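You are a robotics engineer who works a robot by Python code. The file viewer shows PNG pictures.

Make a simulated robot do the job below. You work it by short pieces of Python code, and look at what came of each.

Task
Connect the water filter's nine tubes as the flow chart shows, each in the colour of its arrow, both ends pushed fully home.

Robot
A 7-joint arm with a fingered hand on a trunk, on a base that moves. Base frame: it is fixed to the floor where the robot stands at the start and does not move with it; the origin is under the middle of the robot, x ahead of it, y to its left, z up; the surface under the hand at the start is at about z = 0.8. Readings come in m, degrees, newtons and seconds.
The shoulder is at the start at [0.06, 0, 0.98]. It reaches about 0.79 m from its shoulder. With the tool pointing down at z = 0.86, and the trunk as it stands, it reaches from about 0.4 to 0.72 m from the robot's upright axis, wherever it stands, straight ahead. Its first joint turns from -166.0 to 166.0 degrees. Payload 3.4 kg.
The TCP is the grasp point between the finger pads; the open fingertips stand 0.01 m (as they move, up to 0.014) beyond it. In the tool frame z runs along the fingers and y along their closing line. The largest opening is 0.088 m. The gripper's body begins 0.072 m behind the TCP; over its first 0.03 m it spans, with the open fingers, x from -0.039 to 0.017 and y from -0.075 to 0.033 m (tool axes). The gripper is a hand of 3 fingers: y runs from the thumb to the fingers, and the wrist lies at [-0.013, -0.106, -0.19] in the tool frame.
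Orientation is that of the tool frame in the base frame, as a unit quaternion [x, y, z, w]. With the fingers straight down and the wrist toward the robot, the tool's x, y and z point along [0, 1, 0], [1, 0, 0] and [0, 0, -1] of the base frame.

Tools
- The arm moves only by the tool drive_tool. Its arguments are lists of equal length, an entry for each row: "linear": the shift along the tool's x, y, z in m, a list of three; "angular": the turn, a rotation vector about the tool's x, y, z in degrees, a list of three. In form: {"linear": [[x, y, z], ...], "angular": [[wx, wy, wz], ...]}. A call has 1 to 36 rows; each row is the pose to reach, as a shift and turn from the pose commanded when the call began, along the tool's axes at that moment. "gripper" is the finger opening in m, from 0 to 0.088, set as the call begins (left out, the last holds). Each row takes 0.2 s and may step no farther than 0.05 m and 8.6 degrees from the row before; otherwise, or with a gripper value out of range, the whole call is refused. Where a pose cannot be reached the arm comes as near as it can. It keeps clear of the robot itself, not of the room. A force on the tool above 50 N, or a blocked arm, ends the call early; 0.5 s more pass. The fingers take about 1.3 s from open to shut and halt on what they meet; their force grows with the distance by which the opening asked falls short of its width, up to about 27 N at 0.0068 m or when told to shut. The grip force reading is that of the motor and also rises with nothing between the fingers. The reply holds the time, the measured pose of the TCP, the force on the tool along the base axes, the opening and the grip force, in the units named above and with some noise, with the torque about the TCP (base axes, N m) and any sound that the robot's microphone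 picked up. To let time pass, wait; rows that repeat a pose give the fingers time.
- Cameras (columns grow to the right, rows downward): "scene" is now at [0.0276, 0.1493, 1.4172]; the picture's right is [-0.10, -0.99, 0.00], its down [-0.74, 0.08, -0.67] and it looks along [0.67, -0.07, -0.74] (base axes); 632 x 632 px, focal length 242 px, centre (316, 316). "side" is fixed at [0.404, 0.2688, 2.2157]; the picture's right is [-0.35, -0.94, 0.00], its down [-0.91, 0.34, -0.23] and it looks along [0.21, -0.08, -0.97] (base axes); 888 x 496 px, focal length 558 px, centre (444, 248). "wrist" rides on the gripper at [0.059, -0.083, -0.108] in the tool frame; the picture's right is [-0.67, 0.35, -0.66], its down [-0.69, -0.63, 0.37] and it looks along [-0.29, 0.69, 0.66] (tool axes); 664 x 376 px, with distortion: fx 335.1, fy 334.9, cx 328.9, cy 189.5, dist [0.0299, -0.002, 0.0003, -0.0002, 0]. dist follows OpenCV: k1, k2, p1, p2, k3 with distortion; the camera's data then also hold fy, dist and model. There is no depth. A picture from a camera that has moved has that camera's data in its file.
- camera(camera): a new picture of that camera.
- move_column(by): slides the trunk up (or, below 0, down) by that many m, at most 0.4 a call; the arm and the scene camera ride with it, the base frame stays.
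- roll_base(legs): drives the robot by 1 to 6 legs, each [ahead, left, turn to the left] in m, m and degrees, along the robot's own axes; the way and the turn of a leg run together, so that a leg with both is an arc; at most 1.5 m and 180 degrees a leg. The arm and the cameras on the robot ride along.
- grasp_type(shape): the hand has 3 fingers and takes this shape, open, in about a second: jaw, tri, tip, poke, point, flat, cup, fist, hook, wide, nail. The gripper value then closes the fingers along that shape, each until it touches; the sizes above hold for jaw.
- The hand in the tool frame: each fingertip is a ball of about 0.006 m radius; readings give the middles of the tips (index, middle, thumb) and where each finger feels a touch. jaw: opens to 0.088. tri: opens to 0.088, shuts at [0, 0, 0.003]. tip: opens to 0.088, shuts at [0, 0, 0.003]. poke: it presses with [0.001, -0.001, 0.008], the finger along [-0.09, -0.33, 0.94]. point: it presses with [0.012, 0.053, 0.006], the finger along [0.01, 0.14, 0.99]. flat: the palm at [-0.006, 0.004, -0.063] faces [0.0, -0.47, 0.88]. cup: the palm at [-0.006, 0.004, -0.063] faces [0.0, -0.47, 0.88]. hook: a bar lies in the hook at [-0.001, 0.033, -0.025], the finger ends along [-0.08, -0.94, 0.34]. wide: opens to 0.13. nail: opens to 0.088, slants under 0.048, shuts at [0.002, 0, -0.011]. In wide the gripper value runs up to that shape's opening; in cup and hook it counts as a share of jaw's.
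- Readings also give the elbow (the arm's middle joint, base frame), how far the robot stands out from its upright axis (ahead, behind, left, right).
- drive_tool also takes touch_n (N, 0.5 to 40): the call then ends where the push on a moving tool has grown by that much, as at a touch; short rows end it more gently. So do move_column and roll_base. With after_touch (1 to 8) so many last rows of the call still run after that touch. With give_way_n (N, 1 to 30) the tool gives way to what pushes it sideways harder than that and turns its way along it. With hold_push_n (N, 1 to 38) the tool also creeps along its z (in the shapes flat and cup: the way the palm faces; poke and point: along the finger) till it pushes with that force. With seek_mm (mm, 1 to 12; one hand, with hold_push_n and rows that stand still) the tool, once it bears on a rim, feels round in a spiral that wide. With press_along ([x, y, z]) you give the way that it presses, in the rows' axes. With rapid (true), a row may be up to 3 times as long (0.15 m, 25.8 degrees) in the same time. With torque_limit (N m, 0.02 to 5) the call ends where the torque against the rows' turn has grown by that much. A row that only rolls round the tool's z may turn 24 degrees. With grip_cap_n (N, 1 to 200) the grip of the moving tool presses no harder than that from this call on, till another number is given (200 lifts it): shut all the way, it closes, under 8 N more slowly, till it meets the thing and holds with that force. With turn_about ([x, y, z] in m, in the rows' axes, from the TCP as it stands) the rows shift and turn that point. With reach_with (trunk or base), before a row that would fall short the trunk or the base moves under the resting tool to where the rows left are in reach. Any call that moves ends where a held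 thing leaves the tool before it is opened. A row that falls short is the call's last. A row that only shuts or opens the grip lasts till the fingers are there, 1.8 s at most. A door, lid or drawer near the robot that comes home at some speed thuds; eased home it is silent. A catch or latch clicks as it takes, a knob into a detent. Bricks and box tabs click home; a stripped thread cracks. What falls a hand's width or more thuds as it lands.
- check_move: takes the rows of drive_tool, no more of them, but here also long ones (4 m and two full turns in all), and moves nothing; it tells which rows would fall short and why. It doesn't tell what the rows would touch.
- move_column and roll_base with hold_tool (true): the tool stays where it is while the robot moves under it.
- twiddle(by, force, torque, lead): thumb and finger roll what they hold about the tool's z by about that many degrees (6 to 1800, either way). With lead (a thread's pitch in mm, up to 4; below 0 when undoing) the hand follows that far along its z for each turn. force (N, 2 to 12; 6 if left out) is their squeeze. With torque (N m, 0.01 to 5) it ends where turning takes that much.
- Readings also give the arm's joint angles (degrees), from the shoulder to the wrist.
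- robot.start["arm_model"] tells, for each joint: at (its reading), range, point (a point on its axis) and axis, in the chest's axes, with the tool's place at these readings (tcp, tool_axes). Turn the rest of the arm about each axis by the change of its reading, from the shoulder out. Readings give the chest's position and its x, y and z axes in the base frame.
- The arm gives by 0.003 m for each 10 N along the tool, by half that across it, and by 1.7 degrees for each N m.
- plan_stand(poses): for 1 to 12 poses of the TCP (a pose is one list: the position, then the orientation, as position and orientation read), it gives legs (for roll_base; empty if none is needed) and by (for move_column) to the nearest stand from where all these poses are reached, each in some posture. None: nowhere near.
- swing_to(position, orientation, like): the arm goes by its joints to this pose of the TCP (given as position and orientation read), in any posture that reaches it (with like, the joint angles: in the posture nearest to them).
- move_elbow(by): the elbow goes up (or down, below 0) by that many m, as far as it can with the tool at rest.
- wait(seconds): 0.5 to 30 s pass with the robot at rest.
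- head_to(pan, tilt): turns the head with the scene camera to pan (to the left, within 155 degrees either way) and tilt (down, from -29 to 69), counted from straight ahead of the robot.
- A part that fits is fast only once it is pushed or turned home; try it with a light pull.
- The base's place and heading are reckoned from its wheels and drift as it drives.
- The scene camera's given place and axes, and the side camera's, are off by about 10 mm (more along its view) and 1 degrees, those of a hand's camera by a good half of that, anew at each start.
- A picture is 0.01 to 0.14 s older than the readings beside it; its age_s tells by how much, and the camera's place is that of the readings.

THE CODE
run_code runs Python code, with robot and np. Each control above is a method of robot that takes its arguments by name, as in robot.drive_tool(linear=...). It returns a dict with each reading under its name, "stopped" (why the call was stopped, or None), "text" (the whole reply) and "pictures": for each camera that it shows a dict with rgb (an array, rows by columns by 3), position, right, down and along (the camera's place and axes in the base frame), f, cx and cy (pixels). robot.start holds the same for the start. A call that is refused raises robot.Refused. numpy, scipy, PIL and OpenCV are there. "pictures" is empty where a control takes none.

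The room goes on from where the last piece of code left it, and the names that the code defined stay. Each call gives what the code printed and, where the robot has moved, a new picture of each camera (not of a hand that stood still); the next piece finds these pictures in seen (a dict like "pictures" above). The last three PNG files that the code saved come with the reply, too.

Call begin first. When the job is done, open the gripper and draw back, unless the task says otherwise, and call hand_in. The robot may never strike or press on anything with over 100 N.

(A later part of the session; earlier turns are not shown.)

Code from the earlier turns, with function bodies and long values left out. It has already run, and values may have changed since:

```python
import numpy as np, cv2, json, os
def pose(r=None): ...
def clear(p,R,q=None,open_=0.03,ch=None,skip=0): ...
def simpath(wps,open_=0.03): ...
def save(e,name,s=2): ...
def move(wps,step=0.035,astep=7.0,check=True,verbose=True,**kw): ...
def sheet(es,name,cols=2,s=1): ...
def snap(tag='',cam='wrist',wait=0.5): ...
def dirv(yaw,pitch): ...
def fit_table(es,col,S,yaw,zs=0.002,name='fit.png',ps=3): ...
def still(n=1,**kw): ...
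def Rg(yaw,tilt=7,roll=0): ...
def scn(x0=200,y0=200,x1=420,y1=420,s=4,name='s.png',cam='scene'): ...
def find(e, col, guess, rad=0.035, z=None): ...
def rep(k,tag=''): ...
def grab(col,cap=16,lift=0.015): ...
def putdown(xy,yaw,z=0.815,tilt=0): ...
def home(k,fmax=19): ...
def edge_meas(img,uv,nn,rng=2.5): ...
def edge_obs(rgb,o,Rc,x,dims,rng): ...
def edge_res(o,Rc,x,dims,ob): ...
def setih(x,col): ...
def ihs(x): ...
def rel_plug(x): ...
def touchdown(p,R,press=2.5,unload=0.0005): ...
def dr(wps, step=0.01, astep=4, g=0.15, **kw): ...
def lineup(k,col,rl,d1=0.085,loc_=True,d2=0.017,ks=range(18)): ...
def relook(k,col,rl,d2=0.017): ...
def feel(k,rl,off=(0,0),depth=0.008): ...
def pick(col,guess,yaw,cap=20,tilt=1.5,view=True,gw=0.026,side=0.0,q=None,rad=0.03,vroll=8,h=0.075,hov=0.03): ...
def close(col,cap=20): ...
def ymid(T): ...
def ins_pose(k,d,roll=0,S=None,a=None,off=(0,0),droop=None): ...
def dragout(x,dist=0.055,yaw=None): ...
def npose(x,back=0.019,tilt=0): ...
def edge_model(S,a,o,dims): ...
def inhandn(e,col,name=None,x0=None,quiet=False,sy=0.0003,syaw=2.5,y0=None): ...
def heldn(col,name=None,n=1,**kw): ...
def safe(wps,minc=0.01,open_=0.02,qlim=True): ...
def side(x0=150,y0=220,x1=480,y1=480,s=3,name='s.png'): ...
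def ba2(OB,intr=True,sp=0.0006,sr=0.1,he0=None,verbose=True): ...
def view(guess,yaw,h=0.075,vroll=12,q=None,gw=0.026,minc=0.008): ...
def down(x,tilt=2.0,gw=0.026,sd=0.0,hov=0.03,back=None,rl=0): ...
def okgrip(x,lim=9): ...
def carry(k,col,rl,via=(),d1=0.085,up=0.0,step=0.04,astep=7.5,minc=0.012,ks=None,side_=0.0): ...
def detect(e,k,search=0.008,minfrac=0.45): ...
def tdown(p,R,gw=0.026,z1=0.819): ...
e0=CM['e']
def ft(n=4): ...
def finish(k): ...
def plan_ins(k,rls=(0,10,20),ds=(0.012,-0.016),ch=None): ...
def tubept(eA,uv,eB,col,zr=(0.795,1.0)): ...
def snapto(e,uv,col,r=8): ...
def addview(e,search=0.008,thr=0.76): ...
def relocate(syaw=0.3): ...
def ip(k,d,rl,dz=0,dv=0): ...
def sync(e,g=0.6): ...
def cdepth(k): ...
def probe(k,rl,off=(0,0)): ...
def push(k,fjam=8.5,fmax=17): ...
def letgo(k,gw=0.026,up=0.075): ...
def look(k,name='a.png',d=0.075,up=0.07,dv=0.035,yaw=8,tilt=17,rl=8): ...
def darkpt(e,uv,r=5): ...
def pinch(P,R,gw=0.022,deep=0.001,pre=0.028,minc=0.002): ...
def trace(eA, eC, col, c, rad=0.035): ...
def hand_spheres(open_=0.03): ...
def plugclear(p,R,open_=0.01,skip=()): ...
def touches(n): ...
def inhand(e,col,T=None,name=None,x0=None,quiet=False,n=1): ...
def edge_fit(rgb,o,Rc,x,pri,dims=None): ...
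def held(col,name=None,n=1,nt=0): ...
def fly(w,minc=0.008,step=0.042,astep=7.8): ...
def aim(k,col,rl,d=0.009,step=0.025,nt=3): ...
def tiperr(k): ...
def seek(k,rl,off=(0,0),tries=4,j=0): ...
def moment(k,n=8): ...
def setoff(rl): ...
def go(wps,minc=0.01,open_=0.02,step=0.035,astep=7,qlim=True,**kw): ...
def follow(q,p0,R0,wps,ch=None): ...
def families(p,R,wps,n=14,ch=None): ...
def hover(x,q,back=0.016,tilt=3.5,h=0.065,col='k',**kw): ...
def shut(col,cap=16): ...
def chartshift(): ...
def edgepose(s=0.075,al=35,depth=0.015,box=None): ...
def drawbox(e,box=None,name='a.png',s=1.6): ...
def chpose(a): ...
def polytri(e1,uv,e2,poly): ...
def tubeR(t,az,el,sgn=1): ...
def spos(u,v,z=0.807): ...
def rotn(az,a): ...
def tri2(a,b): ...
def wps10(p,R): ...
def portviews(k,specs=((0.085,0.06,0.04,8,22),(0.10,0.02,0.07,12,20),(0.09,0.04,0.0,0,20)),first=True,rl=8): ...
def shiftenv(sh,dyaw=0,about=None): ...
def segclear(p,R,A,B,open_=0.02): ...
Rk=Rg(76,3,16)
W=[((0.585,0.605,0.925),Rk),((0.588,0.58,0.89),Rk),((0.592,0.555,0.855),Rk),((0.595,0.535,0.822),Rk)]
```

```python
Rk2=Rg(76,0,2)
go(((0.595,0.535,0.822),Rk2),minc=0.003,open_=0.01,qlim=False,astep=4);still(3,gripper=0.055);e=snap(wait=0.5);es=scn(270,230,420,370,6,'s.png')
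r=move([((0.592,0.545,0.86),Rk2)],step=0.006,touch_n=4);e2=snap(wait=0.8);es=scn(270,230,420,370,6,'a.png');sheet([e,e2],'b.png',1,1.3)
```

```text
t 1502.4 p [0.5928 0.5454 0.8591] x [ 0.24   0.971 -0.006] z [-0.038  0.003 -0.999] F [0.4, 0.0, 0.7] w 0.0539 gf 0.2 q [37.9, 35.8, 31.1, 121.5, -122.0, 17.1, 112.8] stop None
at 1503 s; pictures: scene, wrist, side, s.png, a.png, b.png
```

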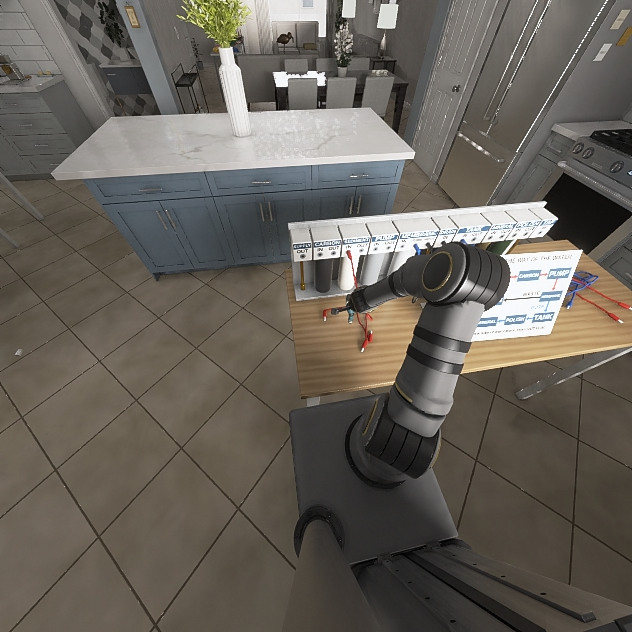

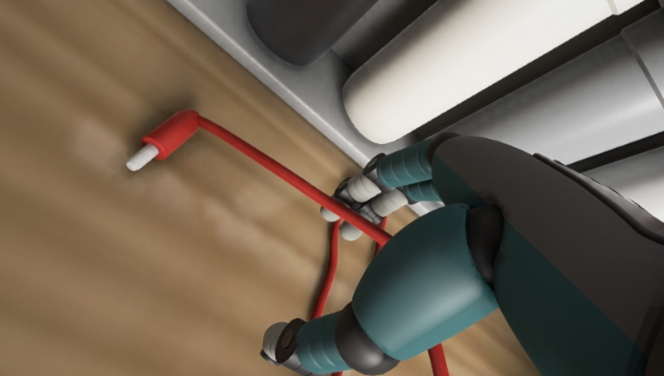

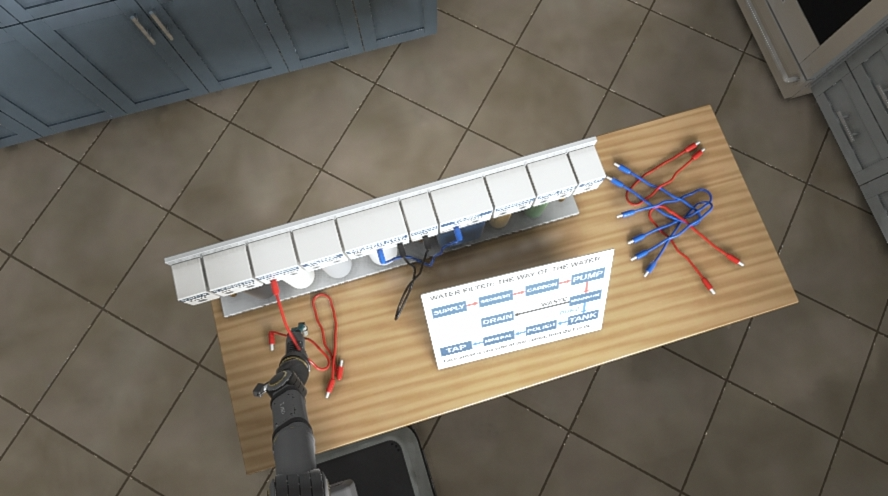

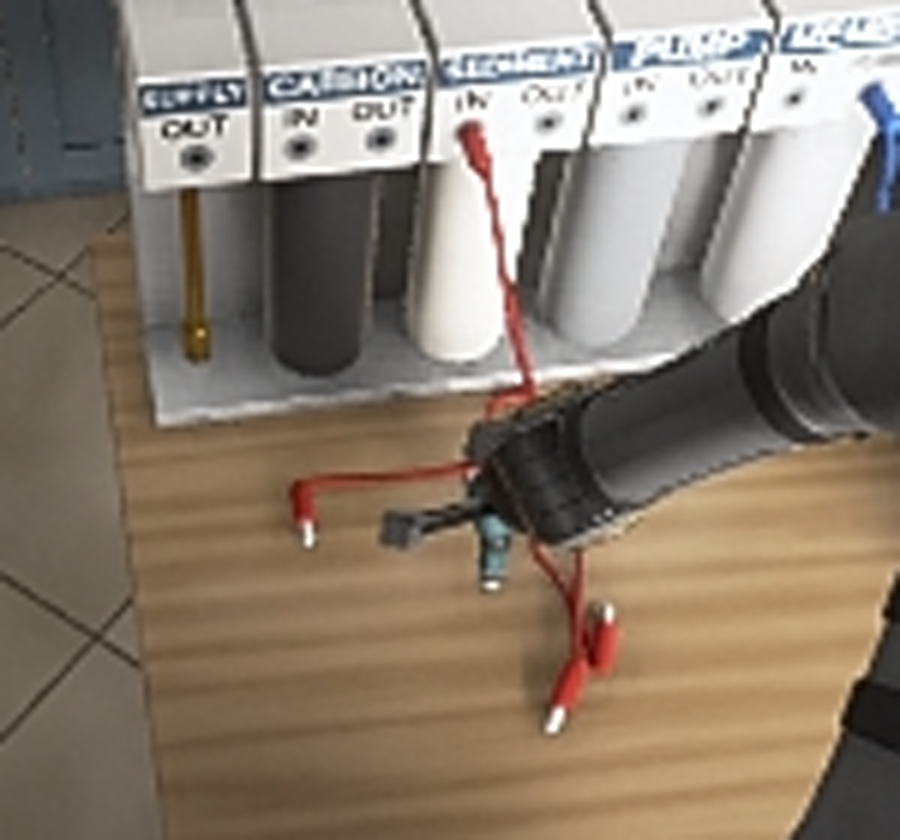

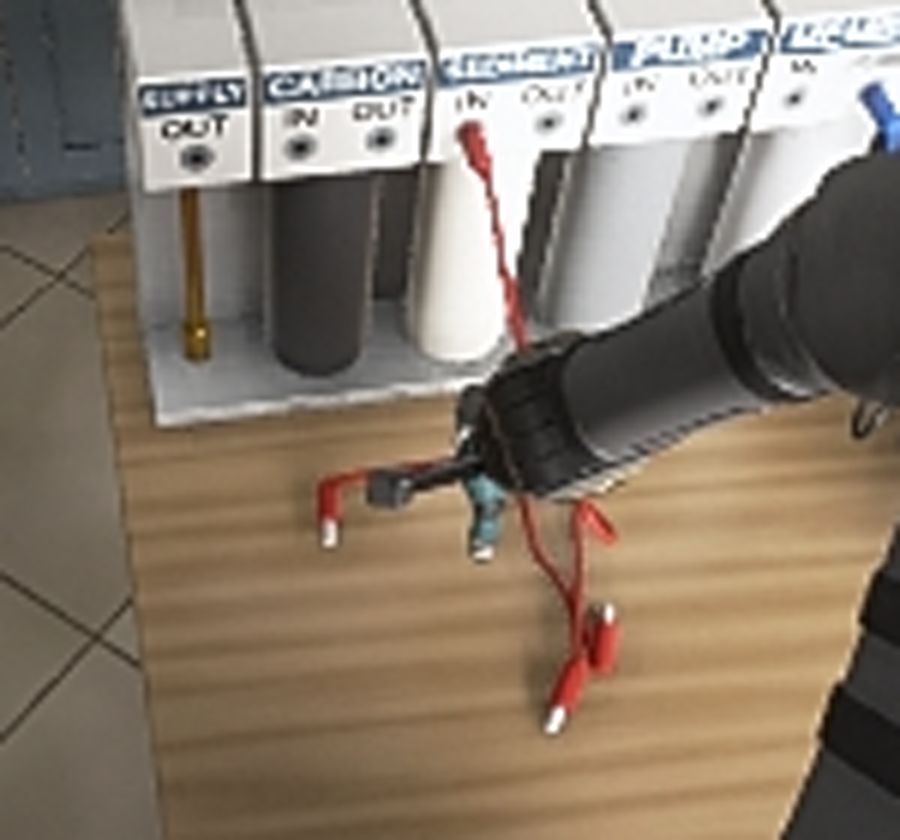

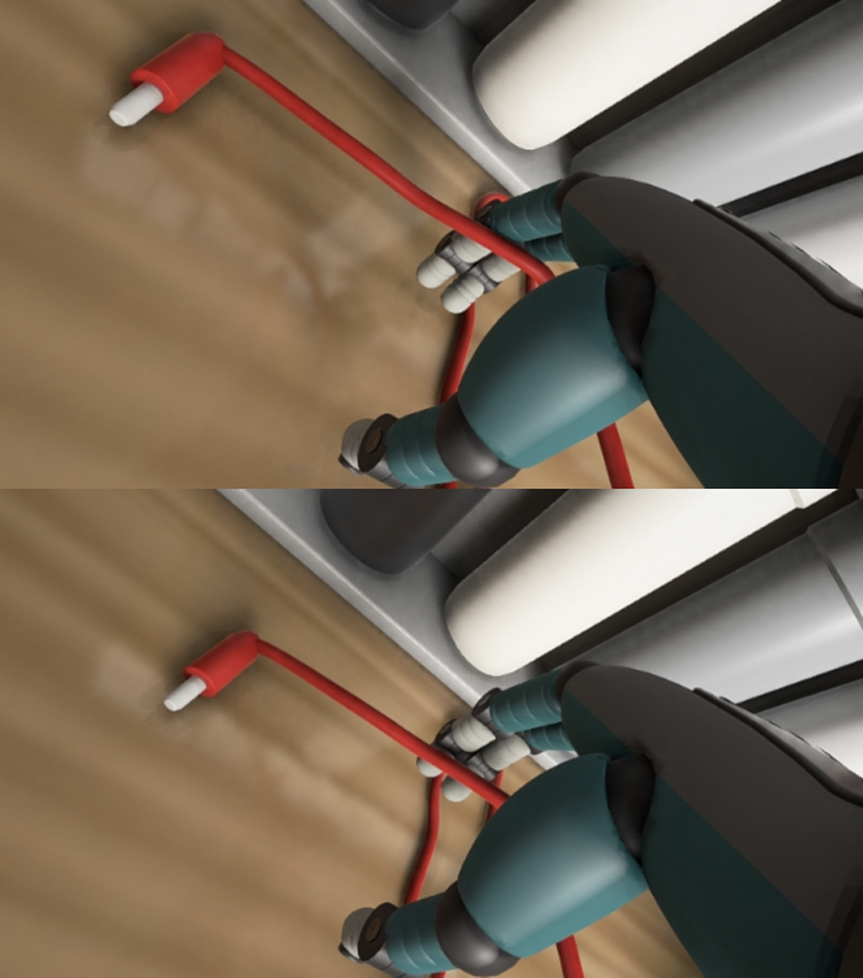

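```python
Rk3=Rg(80,0,0)
W=[((0.618,0.595,0.818),Rk3)];print(simpath(W,0.055))
r=move(W,step=0.006,astep=3,touch_n=4);e2=snap(wait=0.8);es=scn(270,230,420,370,6,'a.png');save(e2,'b.png',1.5);side(180,240,400,440,4)
```

```text
({'table': 0.013, 'unit': 0.055, 'chart': 0.2718}, 0.0, array([  34.,   49.,   35.,  116., -132.,   27.,  118.]), 26.7)
t 1506.5 p [0.618  0.5944 0.8184] x [ 0.175  0.985 -0.003] z [ 0.003 -0.003 -1.   ] F [-0.1, -0.1, -0.1] w 0.0539 gf 0.1 q [34.5, 48.8, 35.7, 116.4, -132.4, 27.3, 118.3] stop None
at 1507 s; pictures: scene, wrist, side, a.png, b.png, s.png
```

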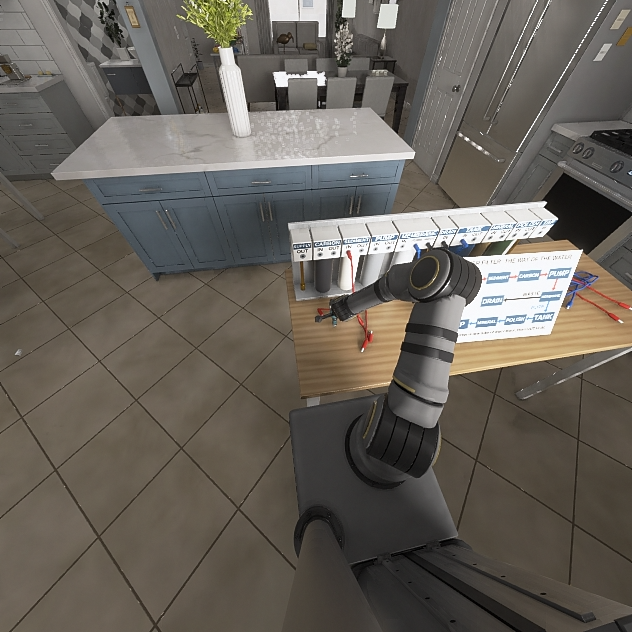

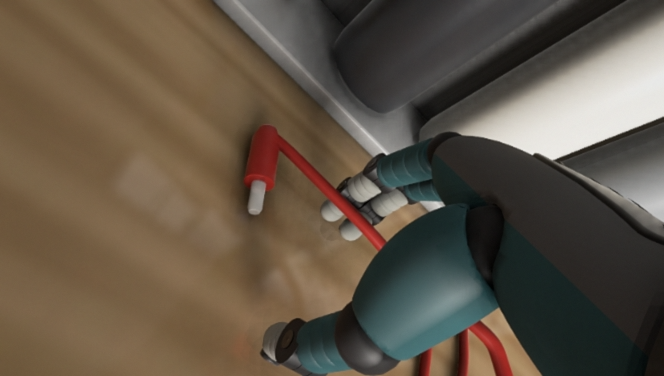

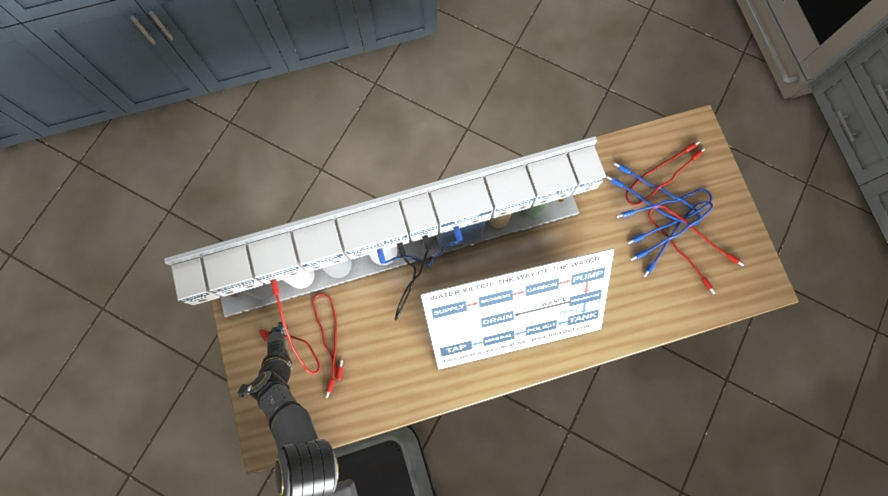

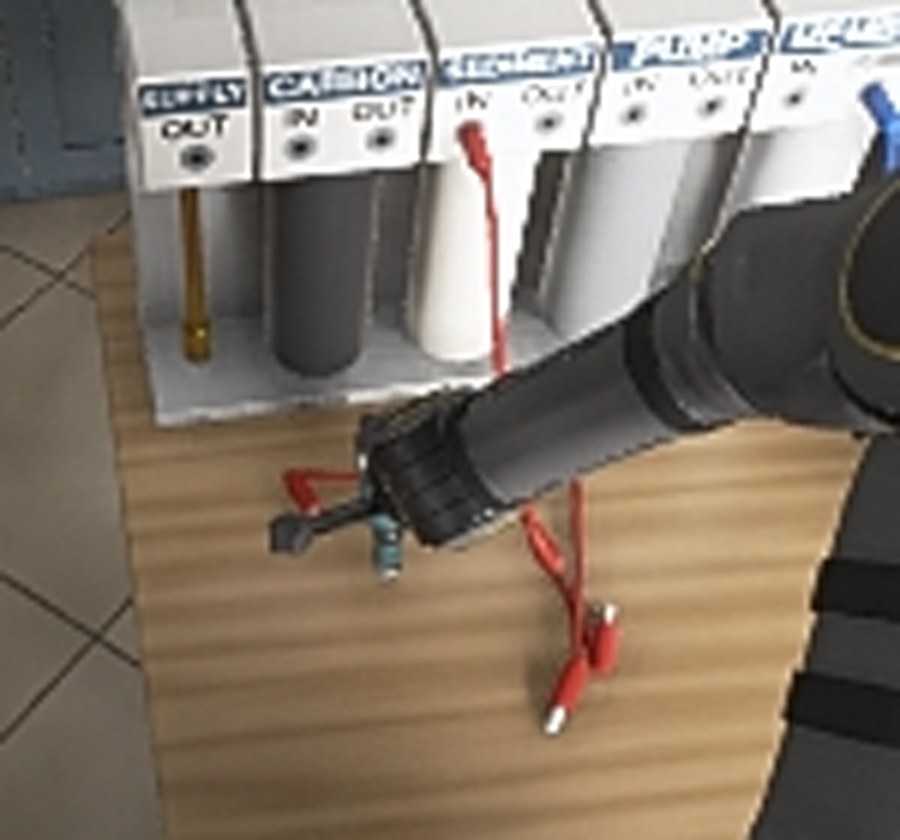

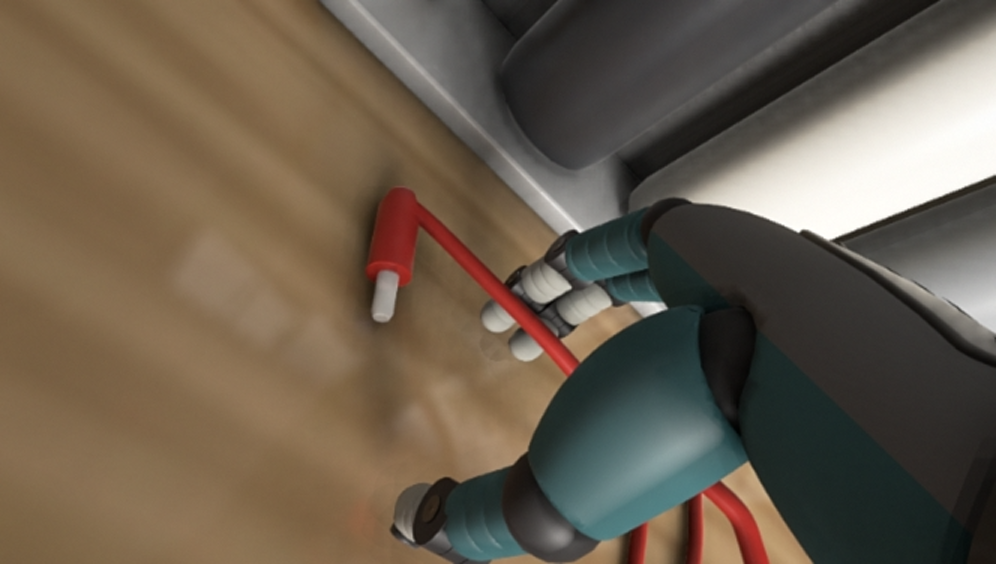

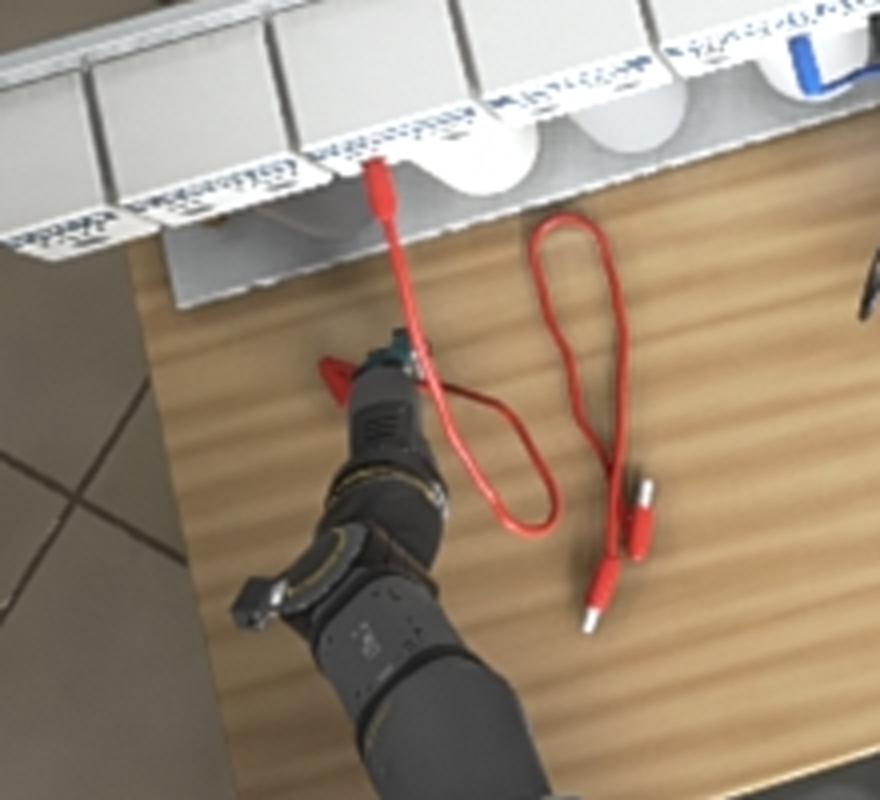

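```python
still(3,gripper=0.075);e=snap(wait=0.5)
r=move([((0.63,0.595,0.818),Rk3)],step=0.004,astep=3,touch_n=4);e2=snap(wait=0.8);sheet([e,e2],'b.png',1,1.3)
```

```text
t 1510.4 p [0.6313 0.5934 0.8196] x [ 0.175  0.985 -0.003] z [ 0.003 -0.003 -1.   ] F [0.0, 0.7, 0.0] w 0.0739 gf 0.1 q [32.7, 49.6, 34.5, 113.3, -129.7, 25.9, 115.9] stop None
at 1512 s; pictures: scene, wrist, side, b.png
```

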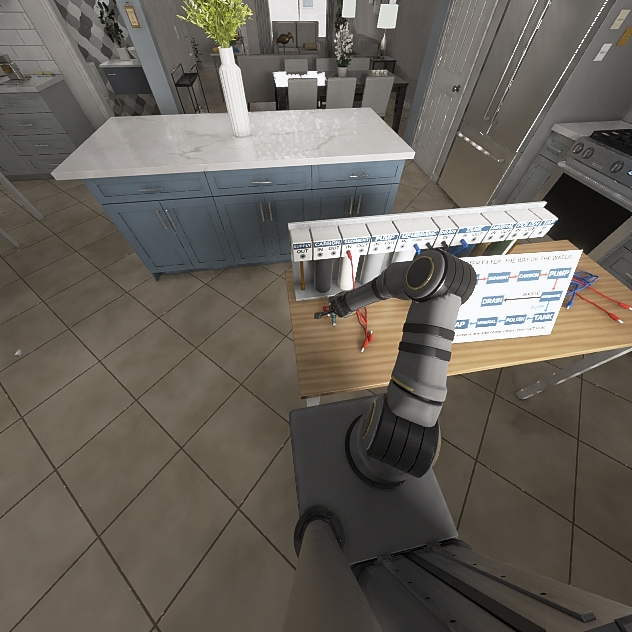

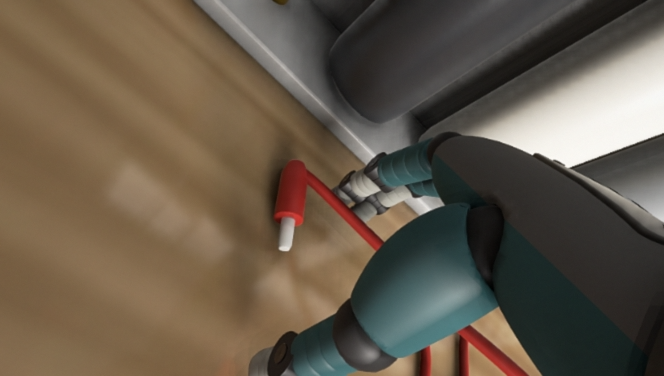

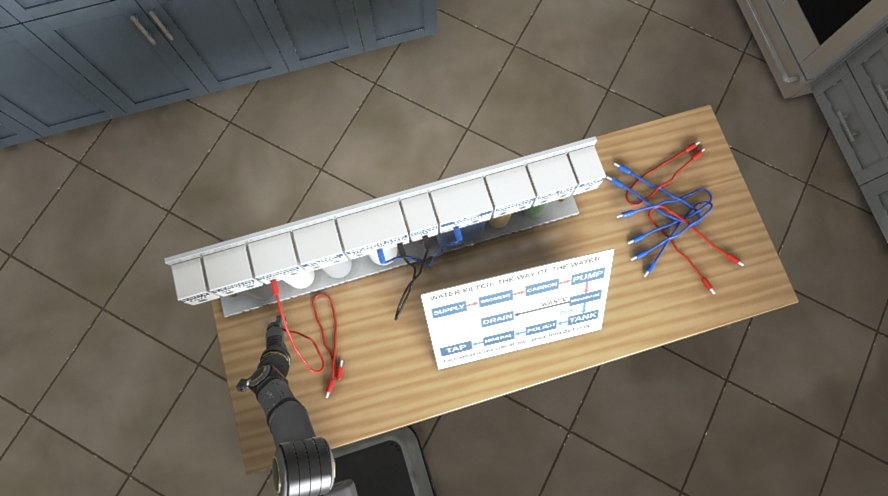

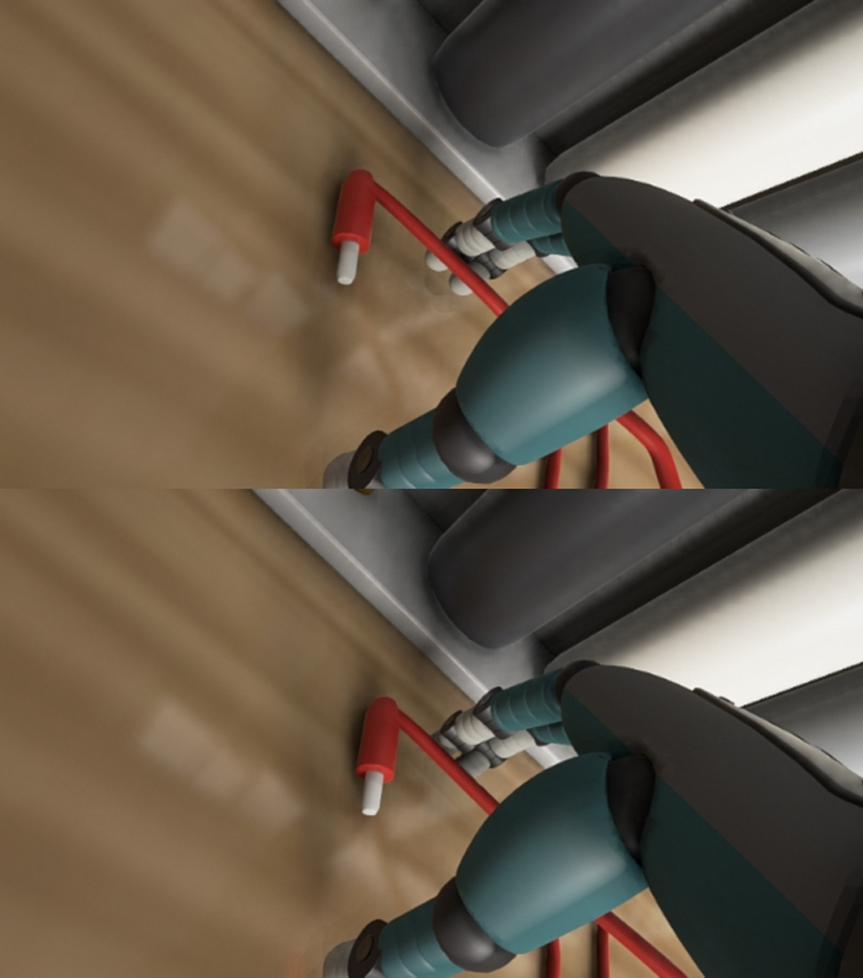

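```python
b=find(e2,'r',(0.635,0.64),0.03);x=fit_table([e2],'r',b[1:3],b[3],zs=0.0005,ps=1)
tail=x[:2]-dirv(x[3],0)[:2]*0.031;print('tail',tail,'tip',x[:2]+dirv(x[3],0)[:2]*0.015)
def thumbpose(xy,R,gw,z=0.8115):
    t=R@np.array([0,-(gw/2+0.006),0.002]);return np.r_[xy[0]-t[0],xy[1]-t[1],z],R
W=[]
for a in (x[3]+28,x[3]+10,x[3]-10,x[3]-30,x[3]-50,x[3]-68):
    W.append(thumbpose(tail+dirv(a,0)[:2]*0.038,Rg(85,0,0),0.055))
for w in W: print(w[0].round(3),clear(*w,None,0.055))
```

```text
plug [   0.6503    0.6096    0.8073 -167.7603    0.2993] rms 0.202
tail [0.6806 0.6162] tip [0.6356 0.6064]
[0.685 0.589 0.812] {'table': 0.0065, 'unit': -0.0121, 'chart': 0.2819}
[0.679 0.599 0.812] {'table': 0.0065, 'unit': -0.0054, 'chart': 0.2915}
[0.676 0.612 0.812] {'table': 0.0065, 'unit': -0.0019, 'chart': 0.3041}
[0.678 0.625 0.812] {'table': 0.0065, 'unit': -0.003, 'chart': 0.3173}
[0.684 0.637 0.812] {'table': 0.0065, 'unit': -0.0085, 'chart': 0.3294}
[0.693 0.645 0.812] {'table': 0.0065, 'unit': -0.0167, 'chart': 0.3383}
at 1512 s; pictures: fit.png
```

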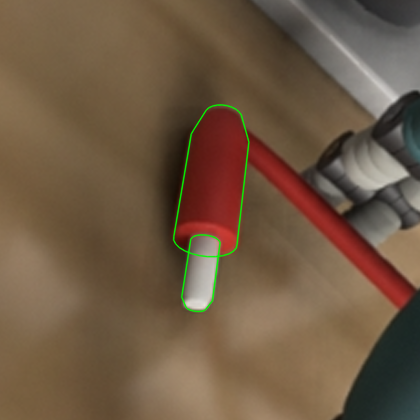

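```python
Rs=Rg(85,0,-8);W=[]
for a in (x[3]+26,x[3]+10,x[3]-10,x[3]-30,x[3]-50,x[3]-66):
    W.append(thumbpose(tail+dirv(a,0)[:2]*0.039,Rs,0.045,0.8158))
print(simpath(W,0.045))
p0,_=pose()
r=move([(p0+[0.014,-0.003,0],Rs)],step=0.003,astep=1.5,gripper=0.045,touch_n=3)
r=move([(W[0][0]+[0,0,0.002],Rs),W[0]],step=0.004,touch_n=3);e=snap(wait=0.5)
r=move(W[1:],step=0.004,touch_n=3);e2=snap(wait=0.6);sheet([e,e2],'b.png',1,1.3)
```

```text
({'table': 0.0069, 'unit': 0.0019, 'chart': 0.2578}, 0.0002, array([  28.,   59.,   38.,  104., -139.,   32.,  118.]), 17.5)
t 1513.5 p [0.644  0.5922 0.8183] x [0.089 0.996 0.005] z [ 0.134 -0.007 -0.991] F [-0.1, -1.3, 0.1] w 0.0458 gf 0.0 q [40.7, 55.8, 40.5, 114.4, -150.7, 31.1, 123.0] stop None
t 1516.0 p [0.678  0.5897 0.815 ] x [0.087 0.996 0.006] z [ 0.132 -0.006 -0.991] F [0.1, 0.4, -1.1] w 0.0456 gf 0.0 q [35.1, 57.9, 36.9, 105.2, -146.3, 26.6, 120.2] stop None
t 1521.0 p [0.6857 0.6449 0.8162] x [ 0.086  0.996 -0.008] z [ 0.14 -0.02 -0.99] F [0.0, -0.6, 0.1] w 0.0456 gf 0.0 q [27.4, 58.9, 38.2, 104.0, -139.1, 32.5, 118.1] stop None
at 1522 s; pictures: scene, wrist, side, b.png
```

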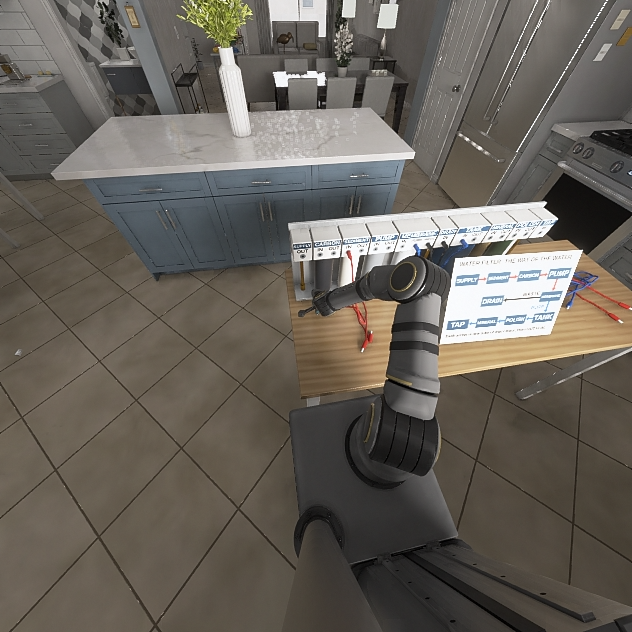

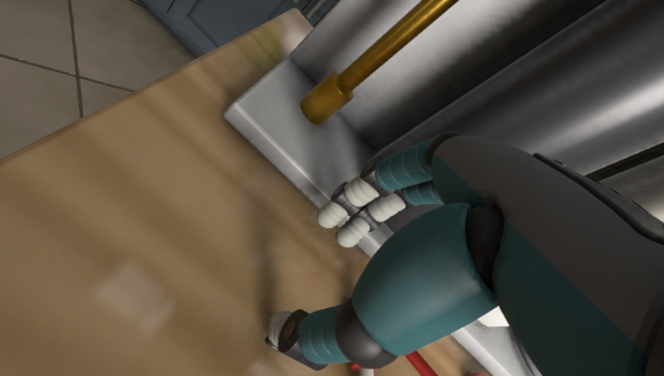

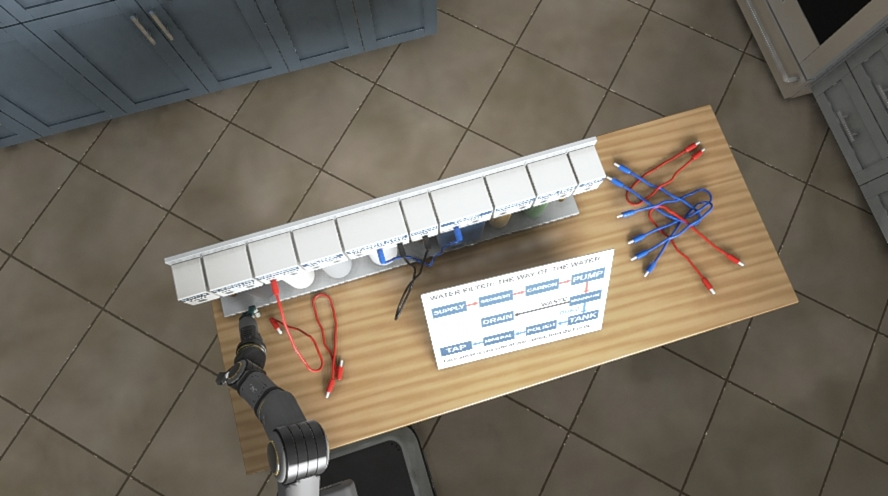

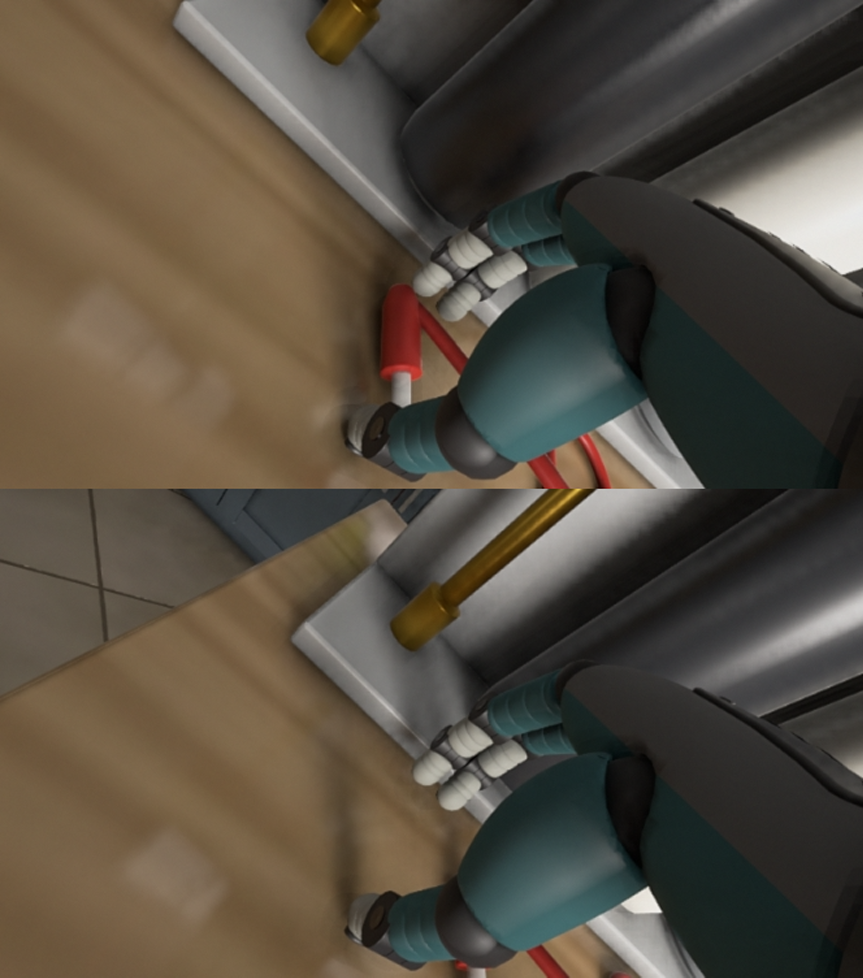

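```python
r=move([((0.665,0.645,0.85),Rs),((0.635,0.605,0.875),Rg(70,3,-5))],step=0.015,gripper=0.022);eA=snap(wait=0.7);save(eA,'a.png',1.6)
b=find(eA,'r',(0.665,0.60),0.03);x=fit_table([eA],'r',b[1:3],b[3],zs=0.0005,ps=1)
tail=x[:2]-dirv(x[3],0)[:2]*0.031;print('tail',tail)
```

```text
t 1523.6 p [0.6359 0.6022 0.8747] x [0.333 0.941 0.057] z [ 0.106  0.023 -0.994] F [-0.4, 0.5, 0.6] w 0.0229 gf 0.1 q [35.8, 41.5, 41.7, 118.7, -123.9, 32.6, 123.0] stop None
plug [   0.6653    0.5985    0.807  -163.6193    0.337 ] rms 0.196
tail [0.695  0.6073]
at 1524 s; pictures: scene, wrist, side, a.png, fit.png
```

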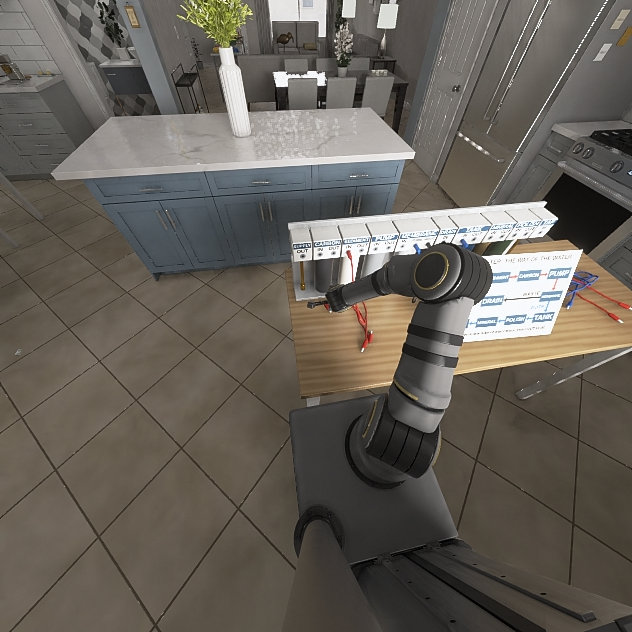

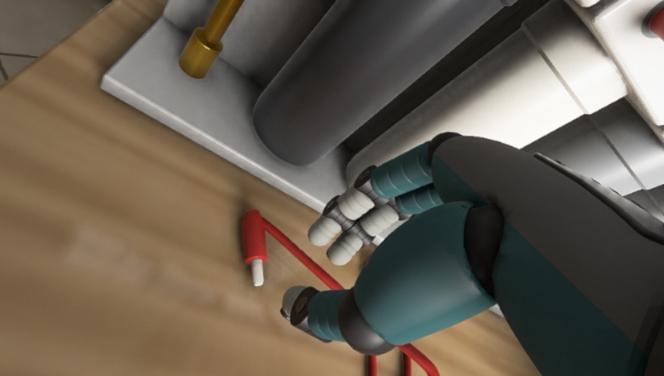

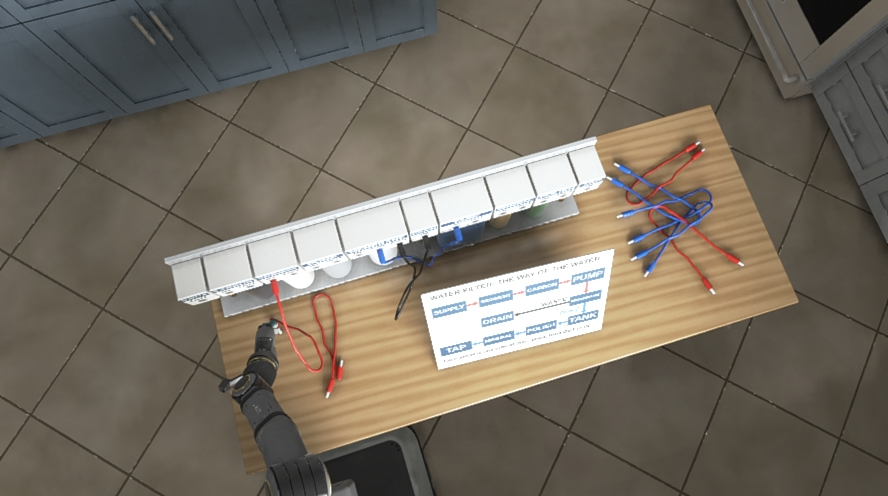

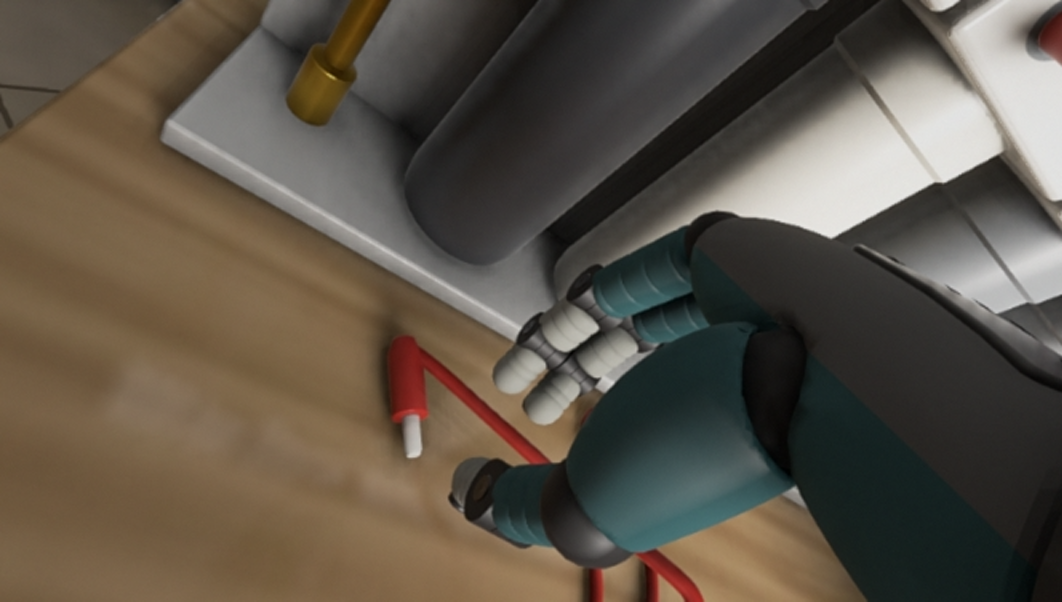

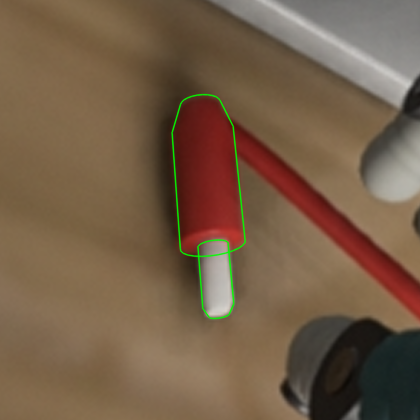

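```python
def thumbpose(xy,R,gw,zt=0.8105):
    t=R@np.array([0,-(gw/2+0.006),0.002]);return np.r_[xy[0]-t[0],xy[1]-t[1],zt-t[2]],R
Rs=Rg(88,0,-24);W=[]
for a in (x[3]+20,x[3]+5,x[3]-15,x[3]-35,x[3]-55,x[3]-72):
    W.append(thumbpose(tail+dirv(a,0)[:2]*0.038,Rs,0.03))
w0=(W[0][0]+[0,0,0.025],Rs);print(simpath([w0]+W,0.03))
r=move([w0],step=0.015,gripper=0.03);e0=snap(wait=0.5)
r=move([W[0]],step=0.003,touch_n=2.5);e=snap(wait=0.5);sheet([e0,e],'b.png',1,1.3)
```

```text
({'table': 0.0076, 'unit': 0.0149, 'chart': 0.1857}, 0.0278, array([  64.,  116.,   81.,  108., -162.,   52.,   60.]), 2.0)
CHECK would fall short: row 4 (row 4: joint 5 at its end (1 is at the shoulder); short by 0.011 m and 5.0 degrees; another posture of the arm reaches the last pose; with reach_with the robot looks for a place from which the rows are in reach)
fingertips at the last pose, as now bent (base frame): [[0.699, 0.59, 0.85], [0.698, 0.576, 0.85], [0.666, 0.586, 0.836]]
Traceback (most recent call last):
  File "code270", line 7, in <module>
    r=move([w0],step=0.015,gripper=0.03);e0=snap(wait=0.5)
  File "code9", line 19, in move
    print('CHECK',c);raise RuntimeError('unreachable')
                     ^^^^^^^^^^^^^^^^^^^^^^^^^^^^^^^^^
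RuntimeError: unreachable
at 1524 s; pictures: scene, wrist, side
```

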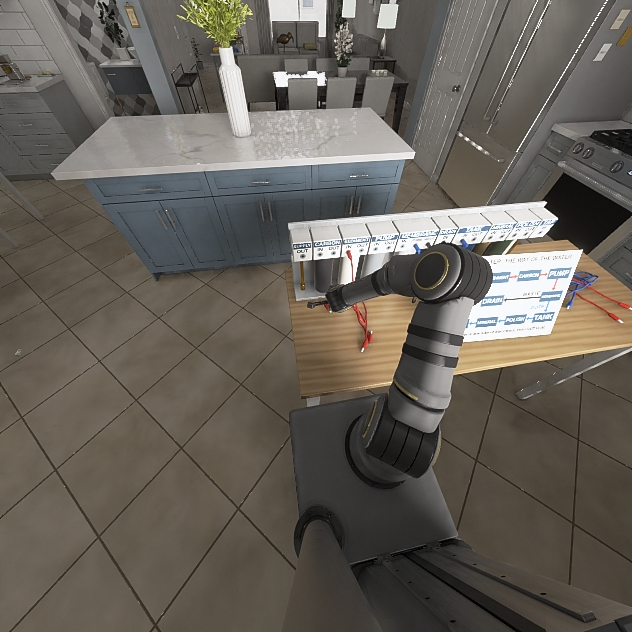

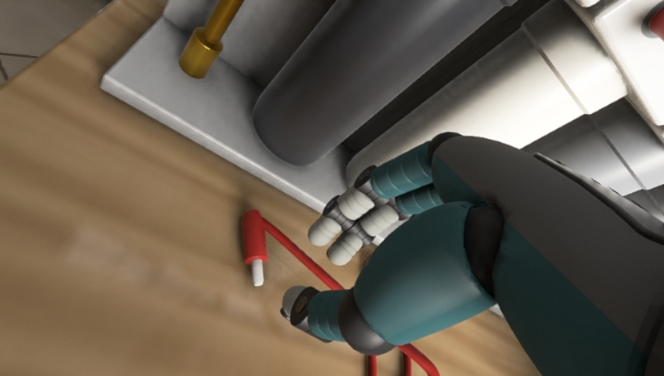

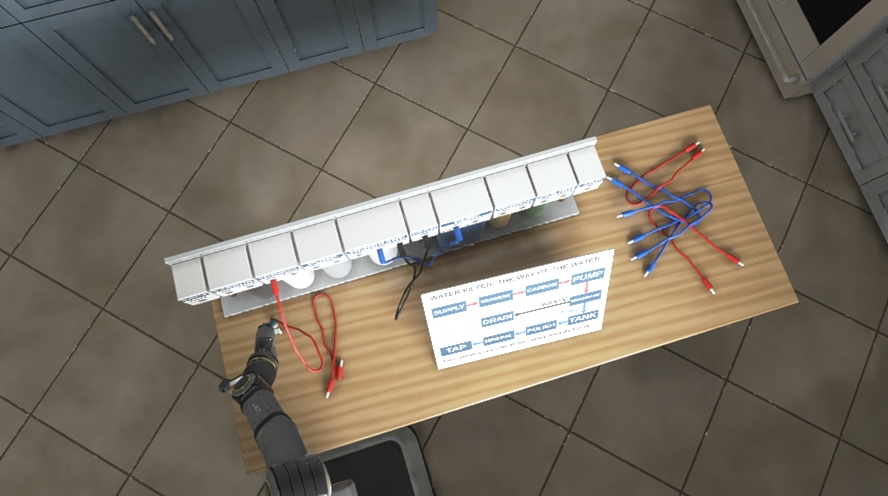

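```python
Rs=Rg(64,0,-24);W=[]
for a in (x[3]+20,x[3]+5,x[3]-15,x[3]-35,x[3]-55,x[3]-72):
    W.append(thumbpose(tail+dirv(a,0)[:2]*0.038,Rs,0.03))
w0=(W[0][0]+[0,0,0.025],Rs);s=simpath([w0]+W,0.03);print(s);assert s[1]<0.002
r=move([w0],step=0.015,gripper=0.03);e0=snap(wait=0.5)
r=move([W[0]],step=0.003,touch_n=2.5);e=snap(wait=0.5);sheet([e0,e],'b.png',1,1.3)
```

```text
({'table': 0.0076, 'unit': 0.0162, 'chart': 0.2816}, 0.0002, array([  21.,   65.,   38.,  105., -144.,   64.,  138.]), 13.6)
t 1525.6 p [0.6813 0.5763 0.8445] x [0.442 0.897 0.002] z [ 0.364 -0.177 -0.915] F [-0.2, -0.3, -0.1] w 0.0301 gf 0.0 q [28.9, 57.5, 37.0, 111.8, -146.8, 58.8, 140.1] stop None
t 1528.3 p [0.6806 0.5779 0.8213] x [ 0.435  0.9   -0.006] z [ 0.364 -0.183 -0.913] F [-0.4, -0.2, -0.7] w 0.0301 gf 0.1 q [27.5, 61.9, 35.1, 109.5, -149.9, 60.2, 141.4] stop None
at 1529 s; pictures: scene, wrist, side, b.png
```

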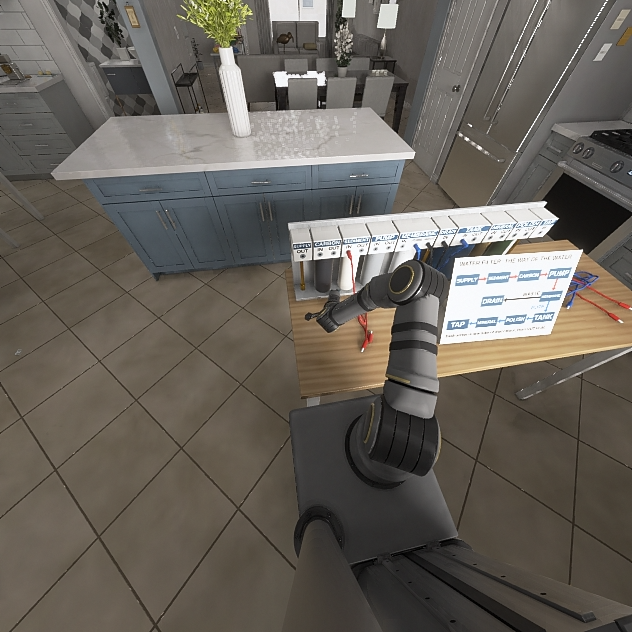

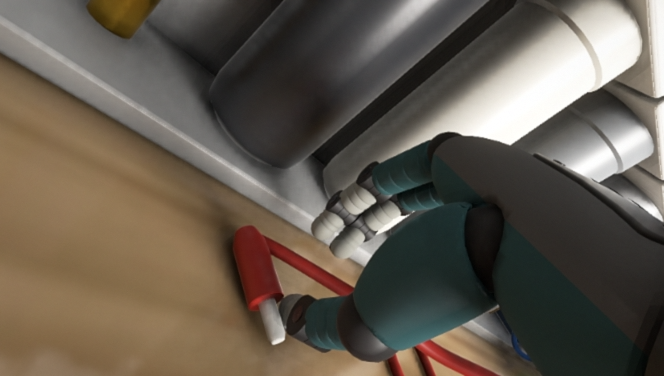

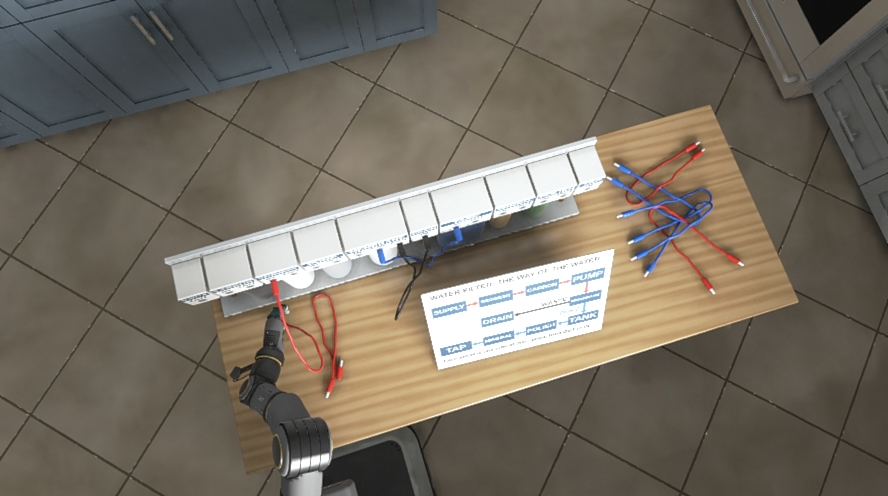

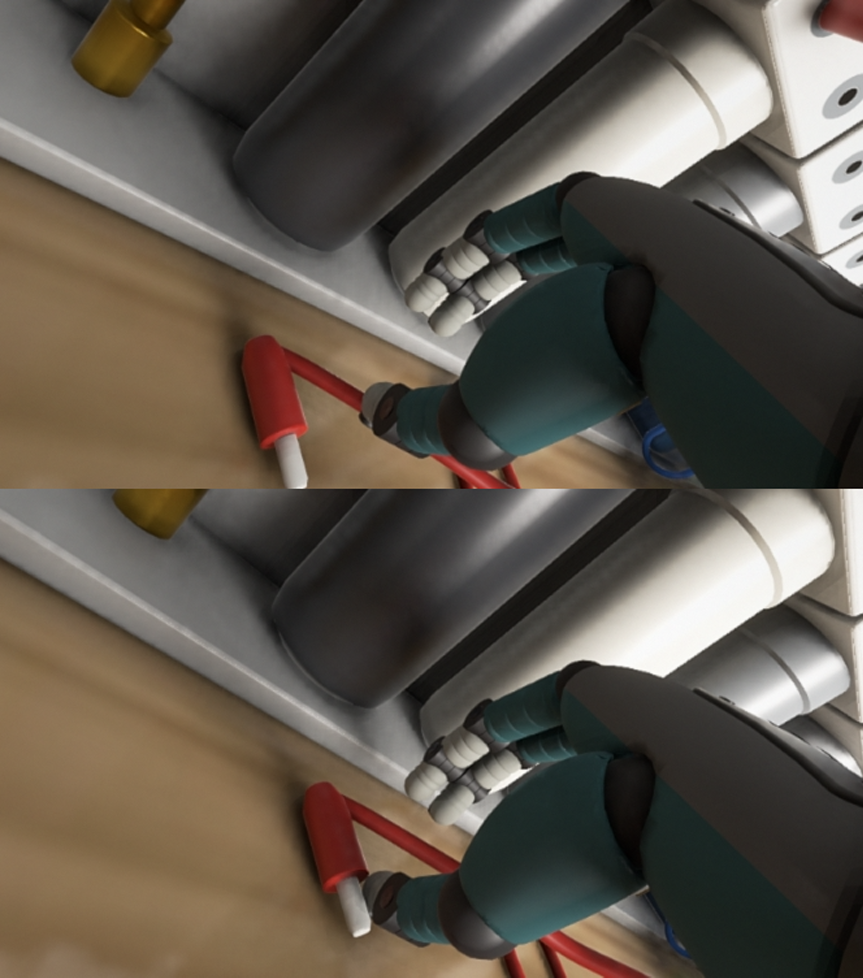

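```python
W2=[(w[0]-[0,0,0.002],w[1]) for w in W]
r=move(W2[:4],step=0.004,touch_n=3);e0=snap(wait=0.5)
r=move(W2[4:],step=0.004,touch_n=3);e=snap(wait=0.5);sheet([e0,e],'b.png',1,1.3)
```

```text
t 1532.2 p [0.6748 0.6113 0.8185] x [0.436 0.9   0.003] z [ 0.368 -0.176 -0.913] F [0.0, -0.4, 2.3] w 0.0289 gf 0.0 q [23.9, 63.4, 36.7, 109.7, -147.1, 64.1, 141.5] stop None
t 1535.1 p [0.6899 0.631  0.8195] x [0.443 0.896 0.001] z [ 0.364 -0.179 -0.914] F [-0.8, -1.0, 1.5] w 0.0281 gf 0.1 q [20.6, 65.3, 37.7, 104.8, -143.6, 64.2, 138.8] stop None
at 1536 s; pictures: scene, wrist, side, b.png
```

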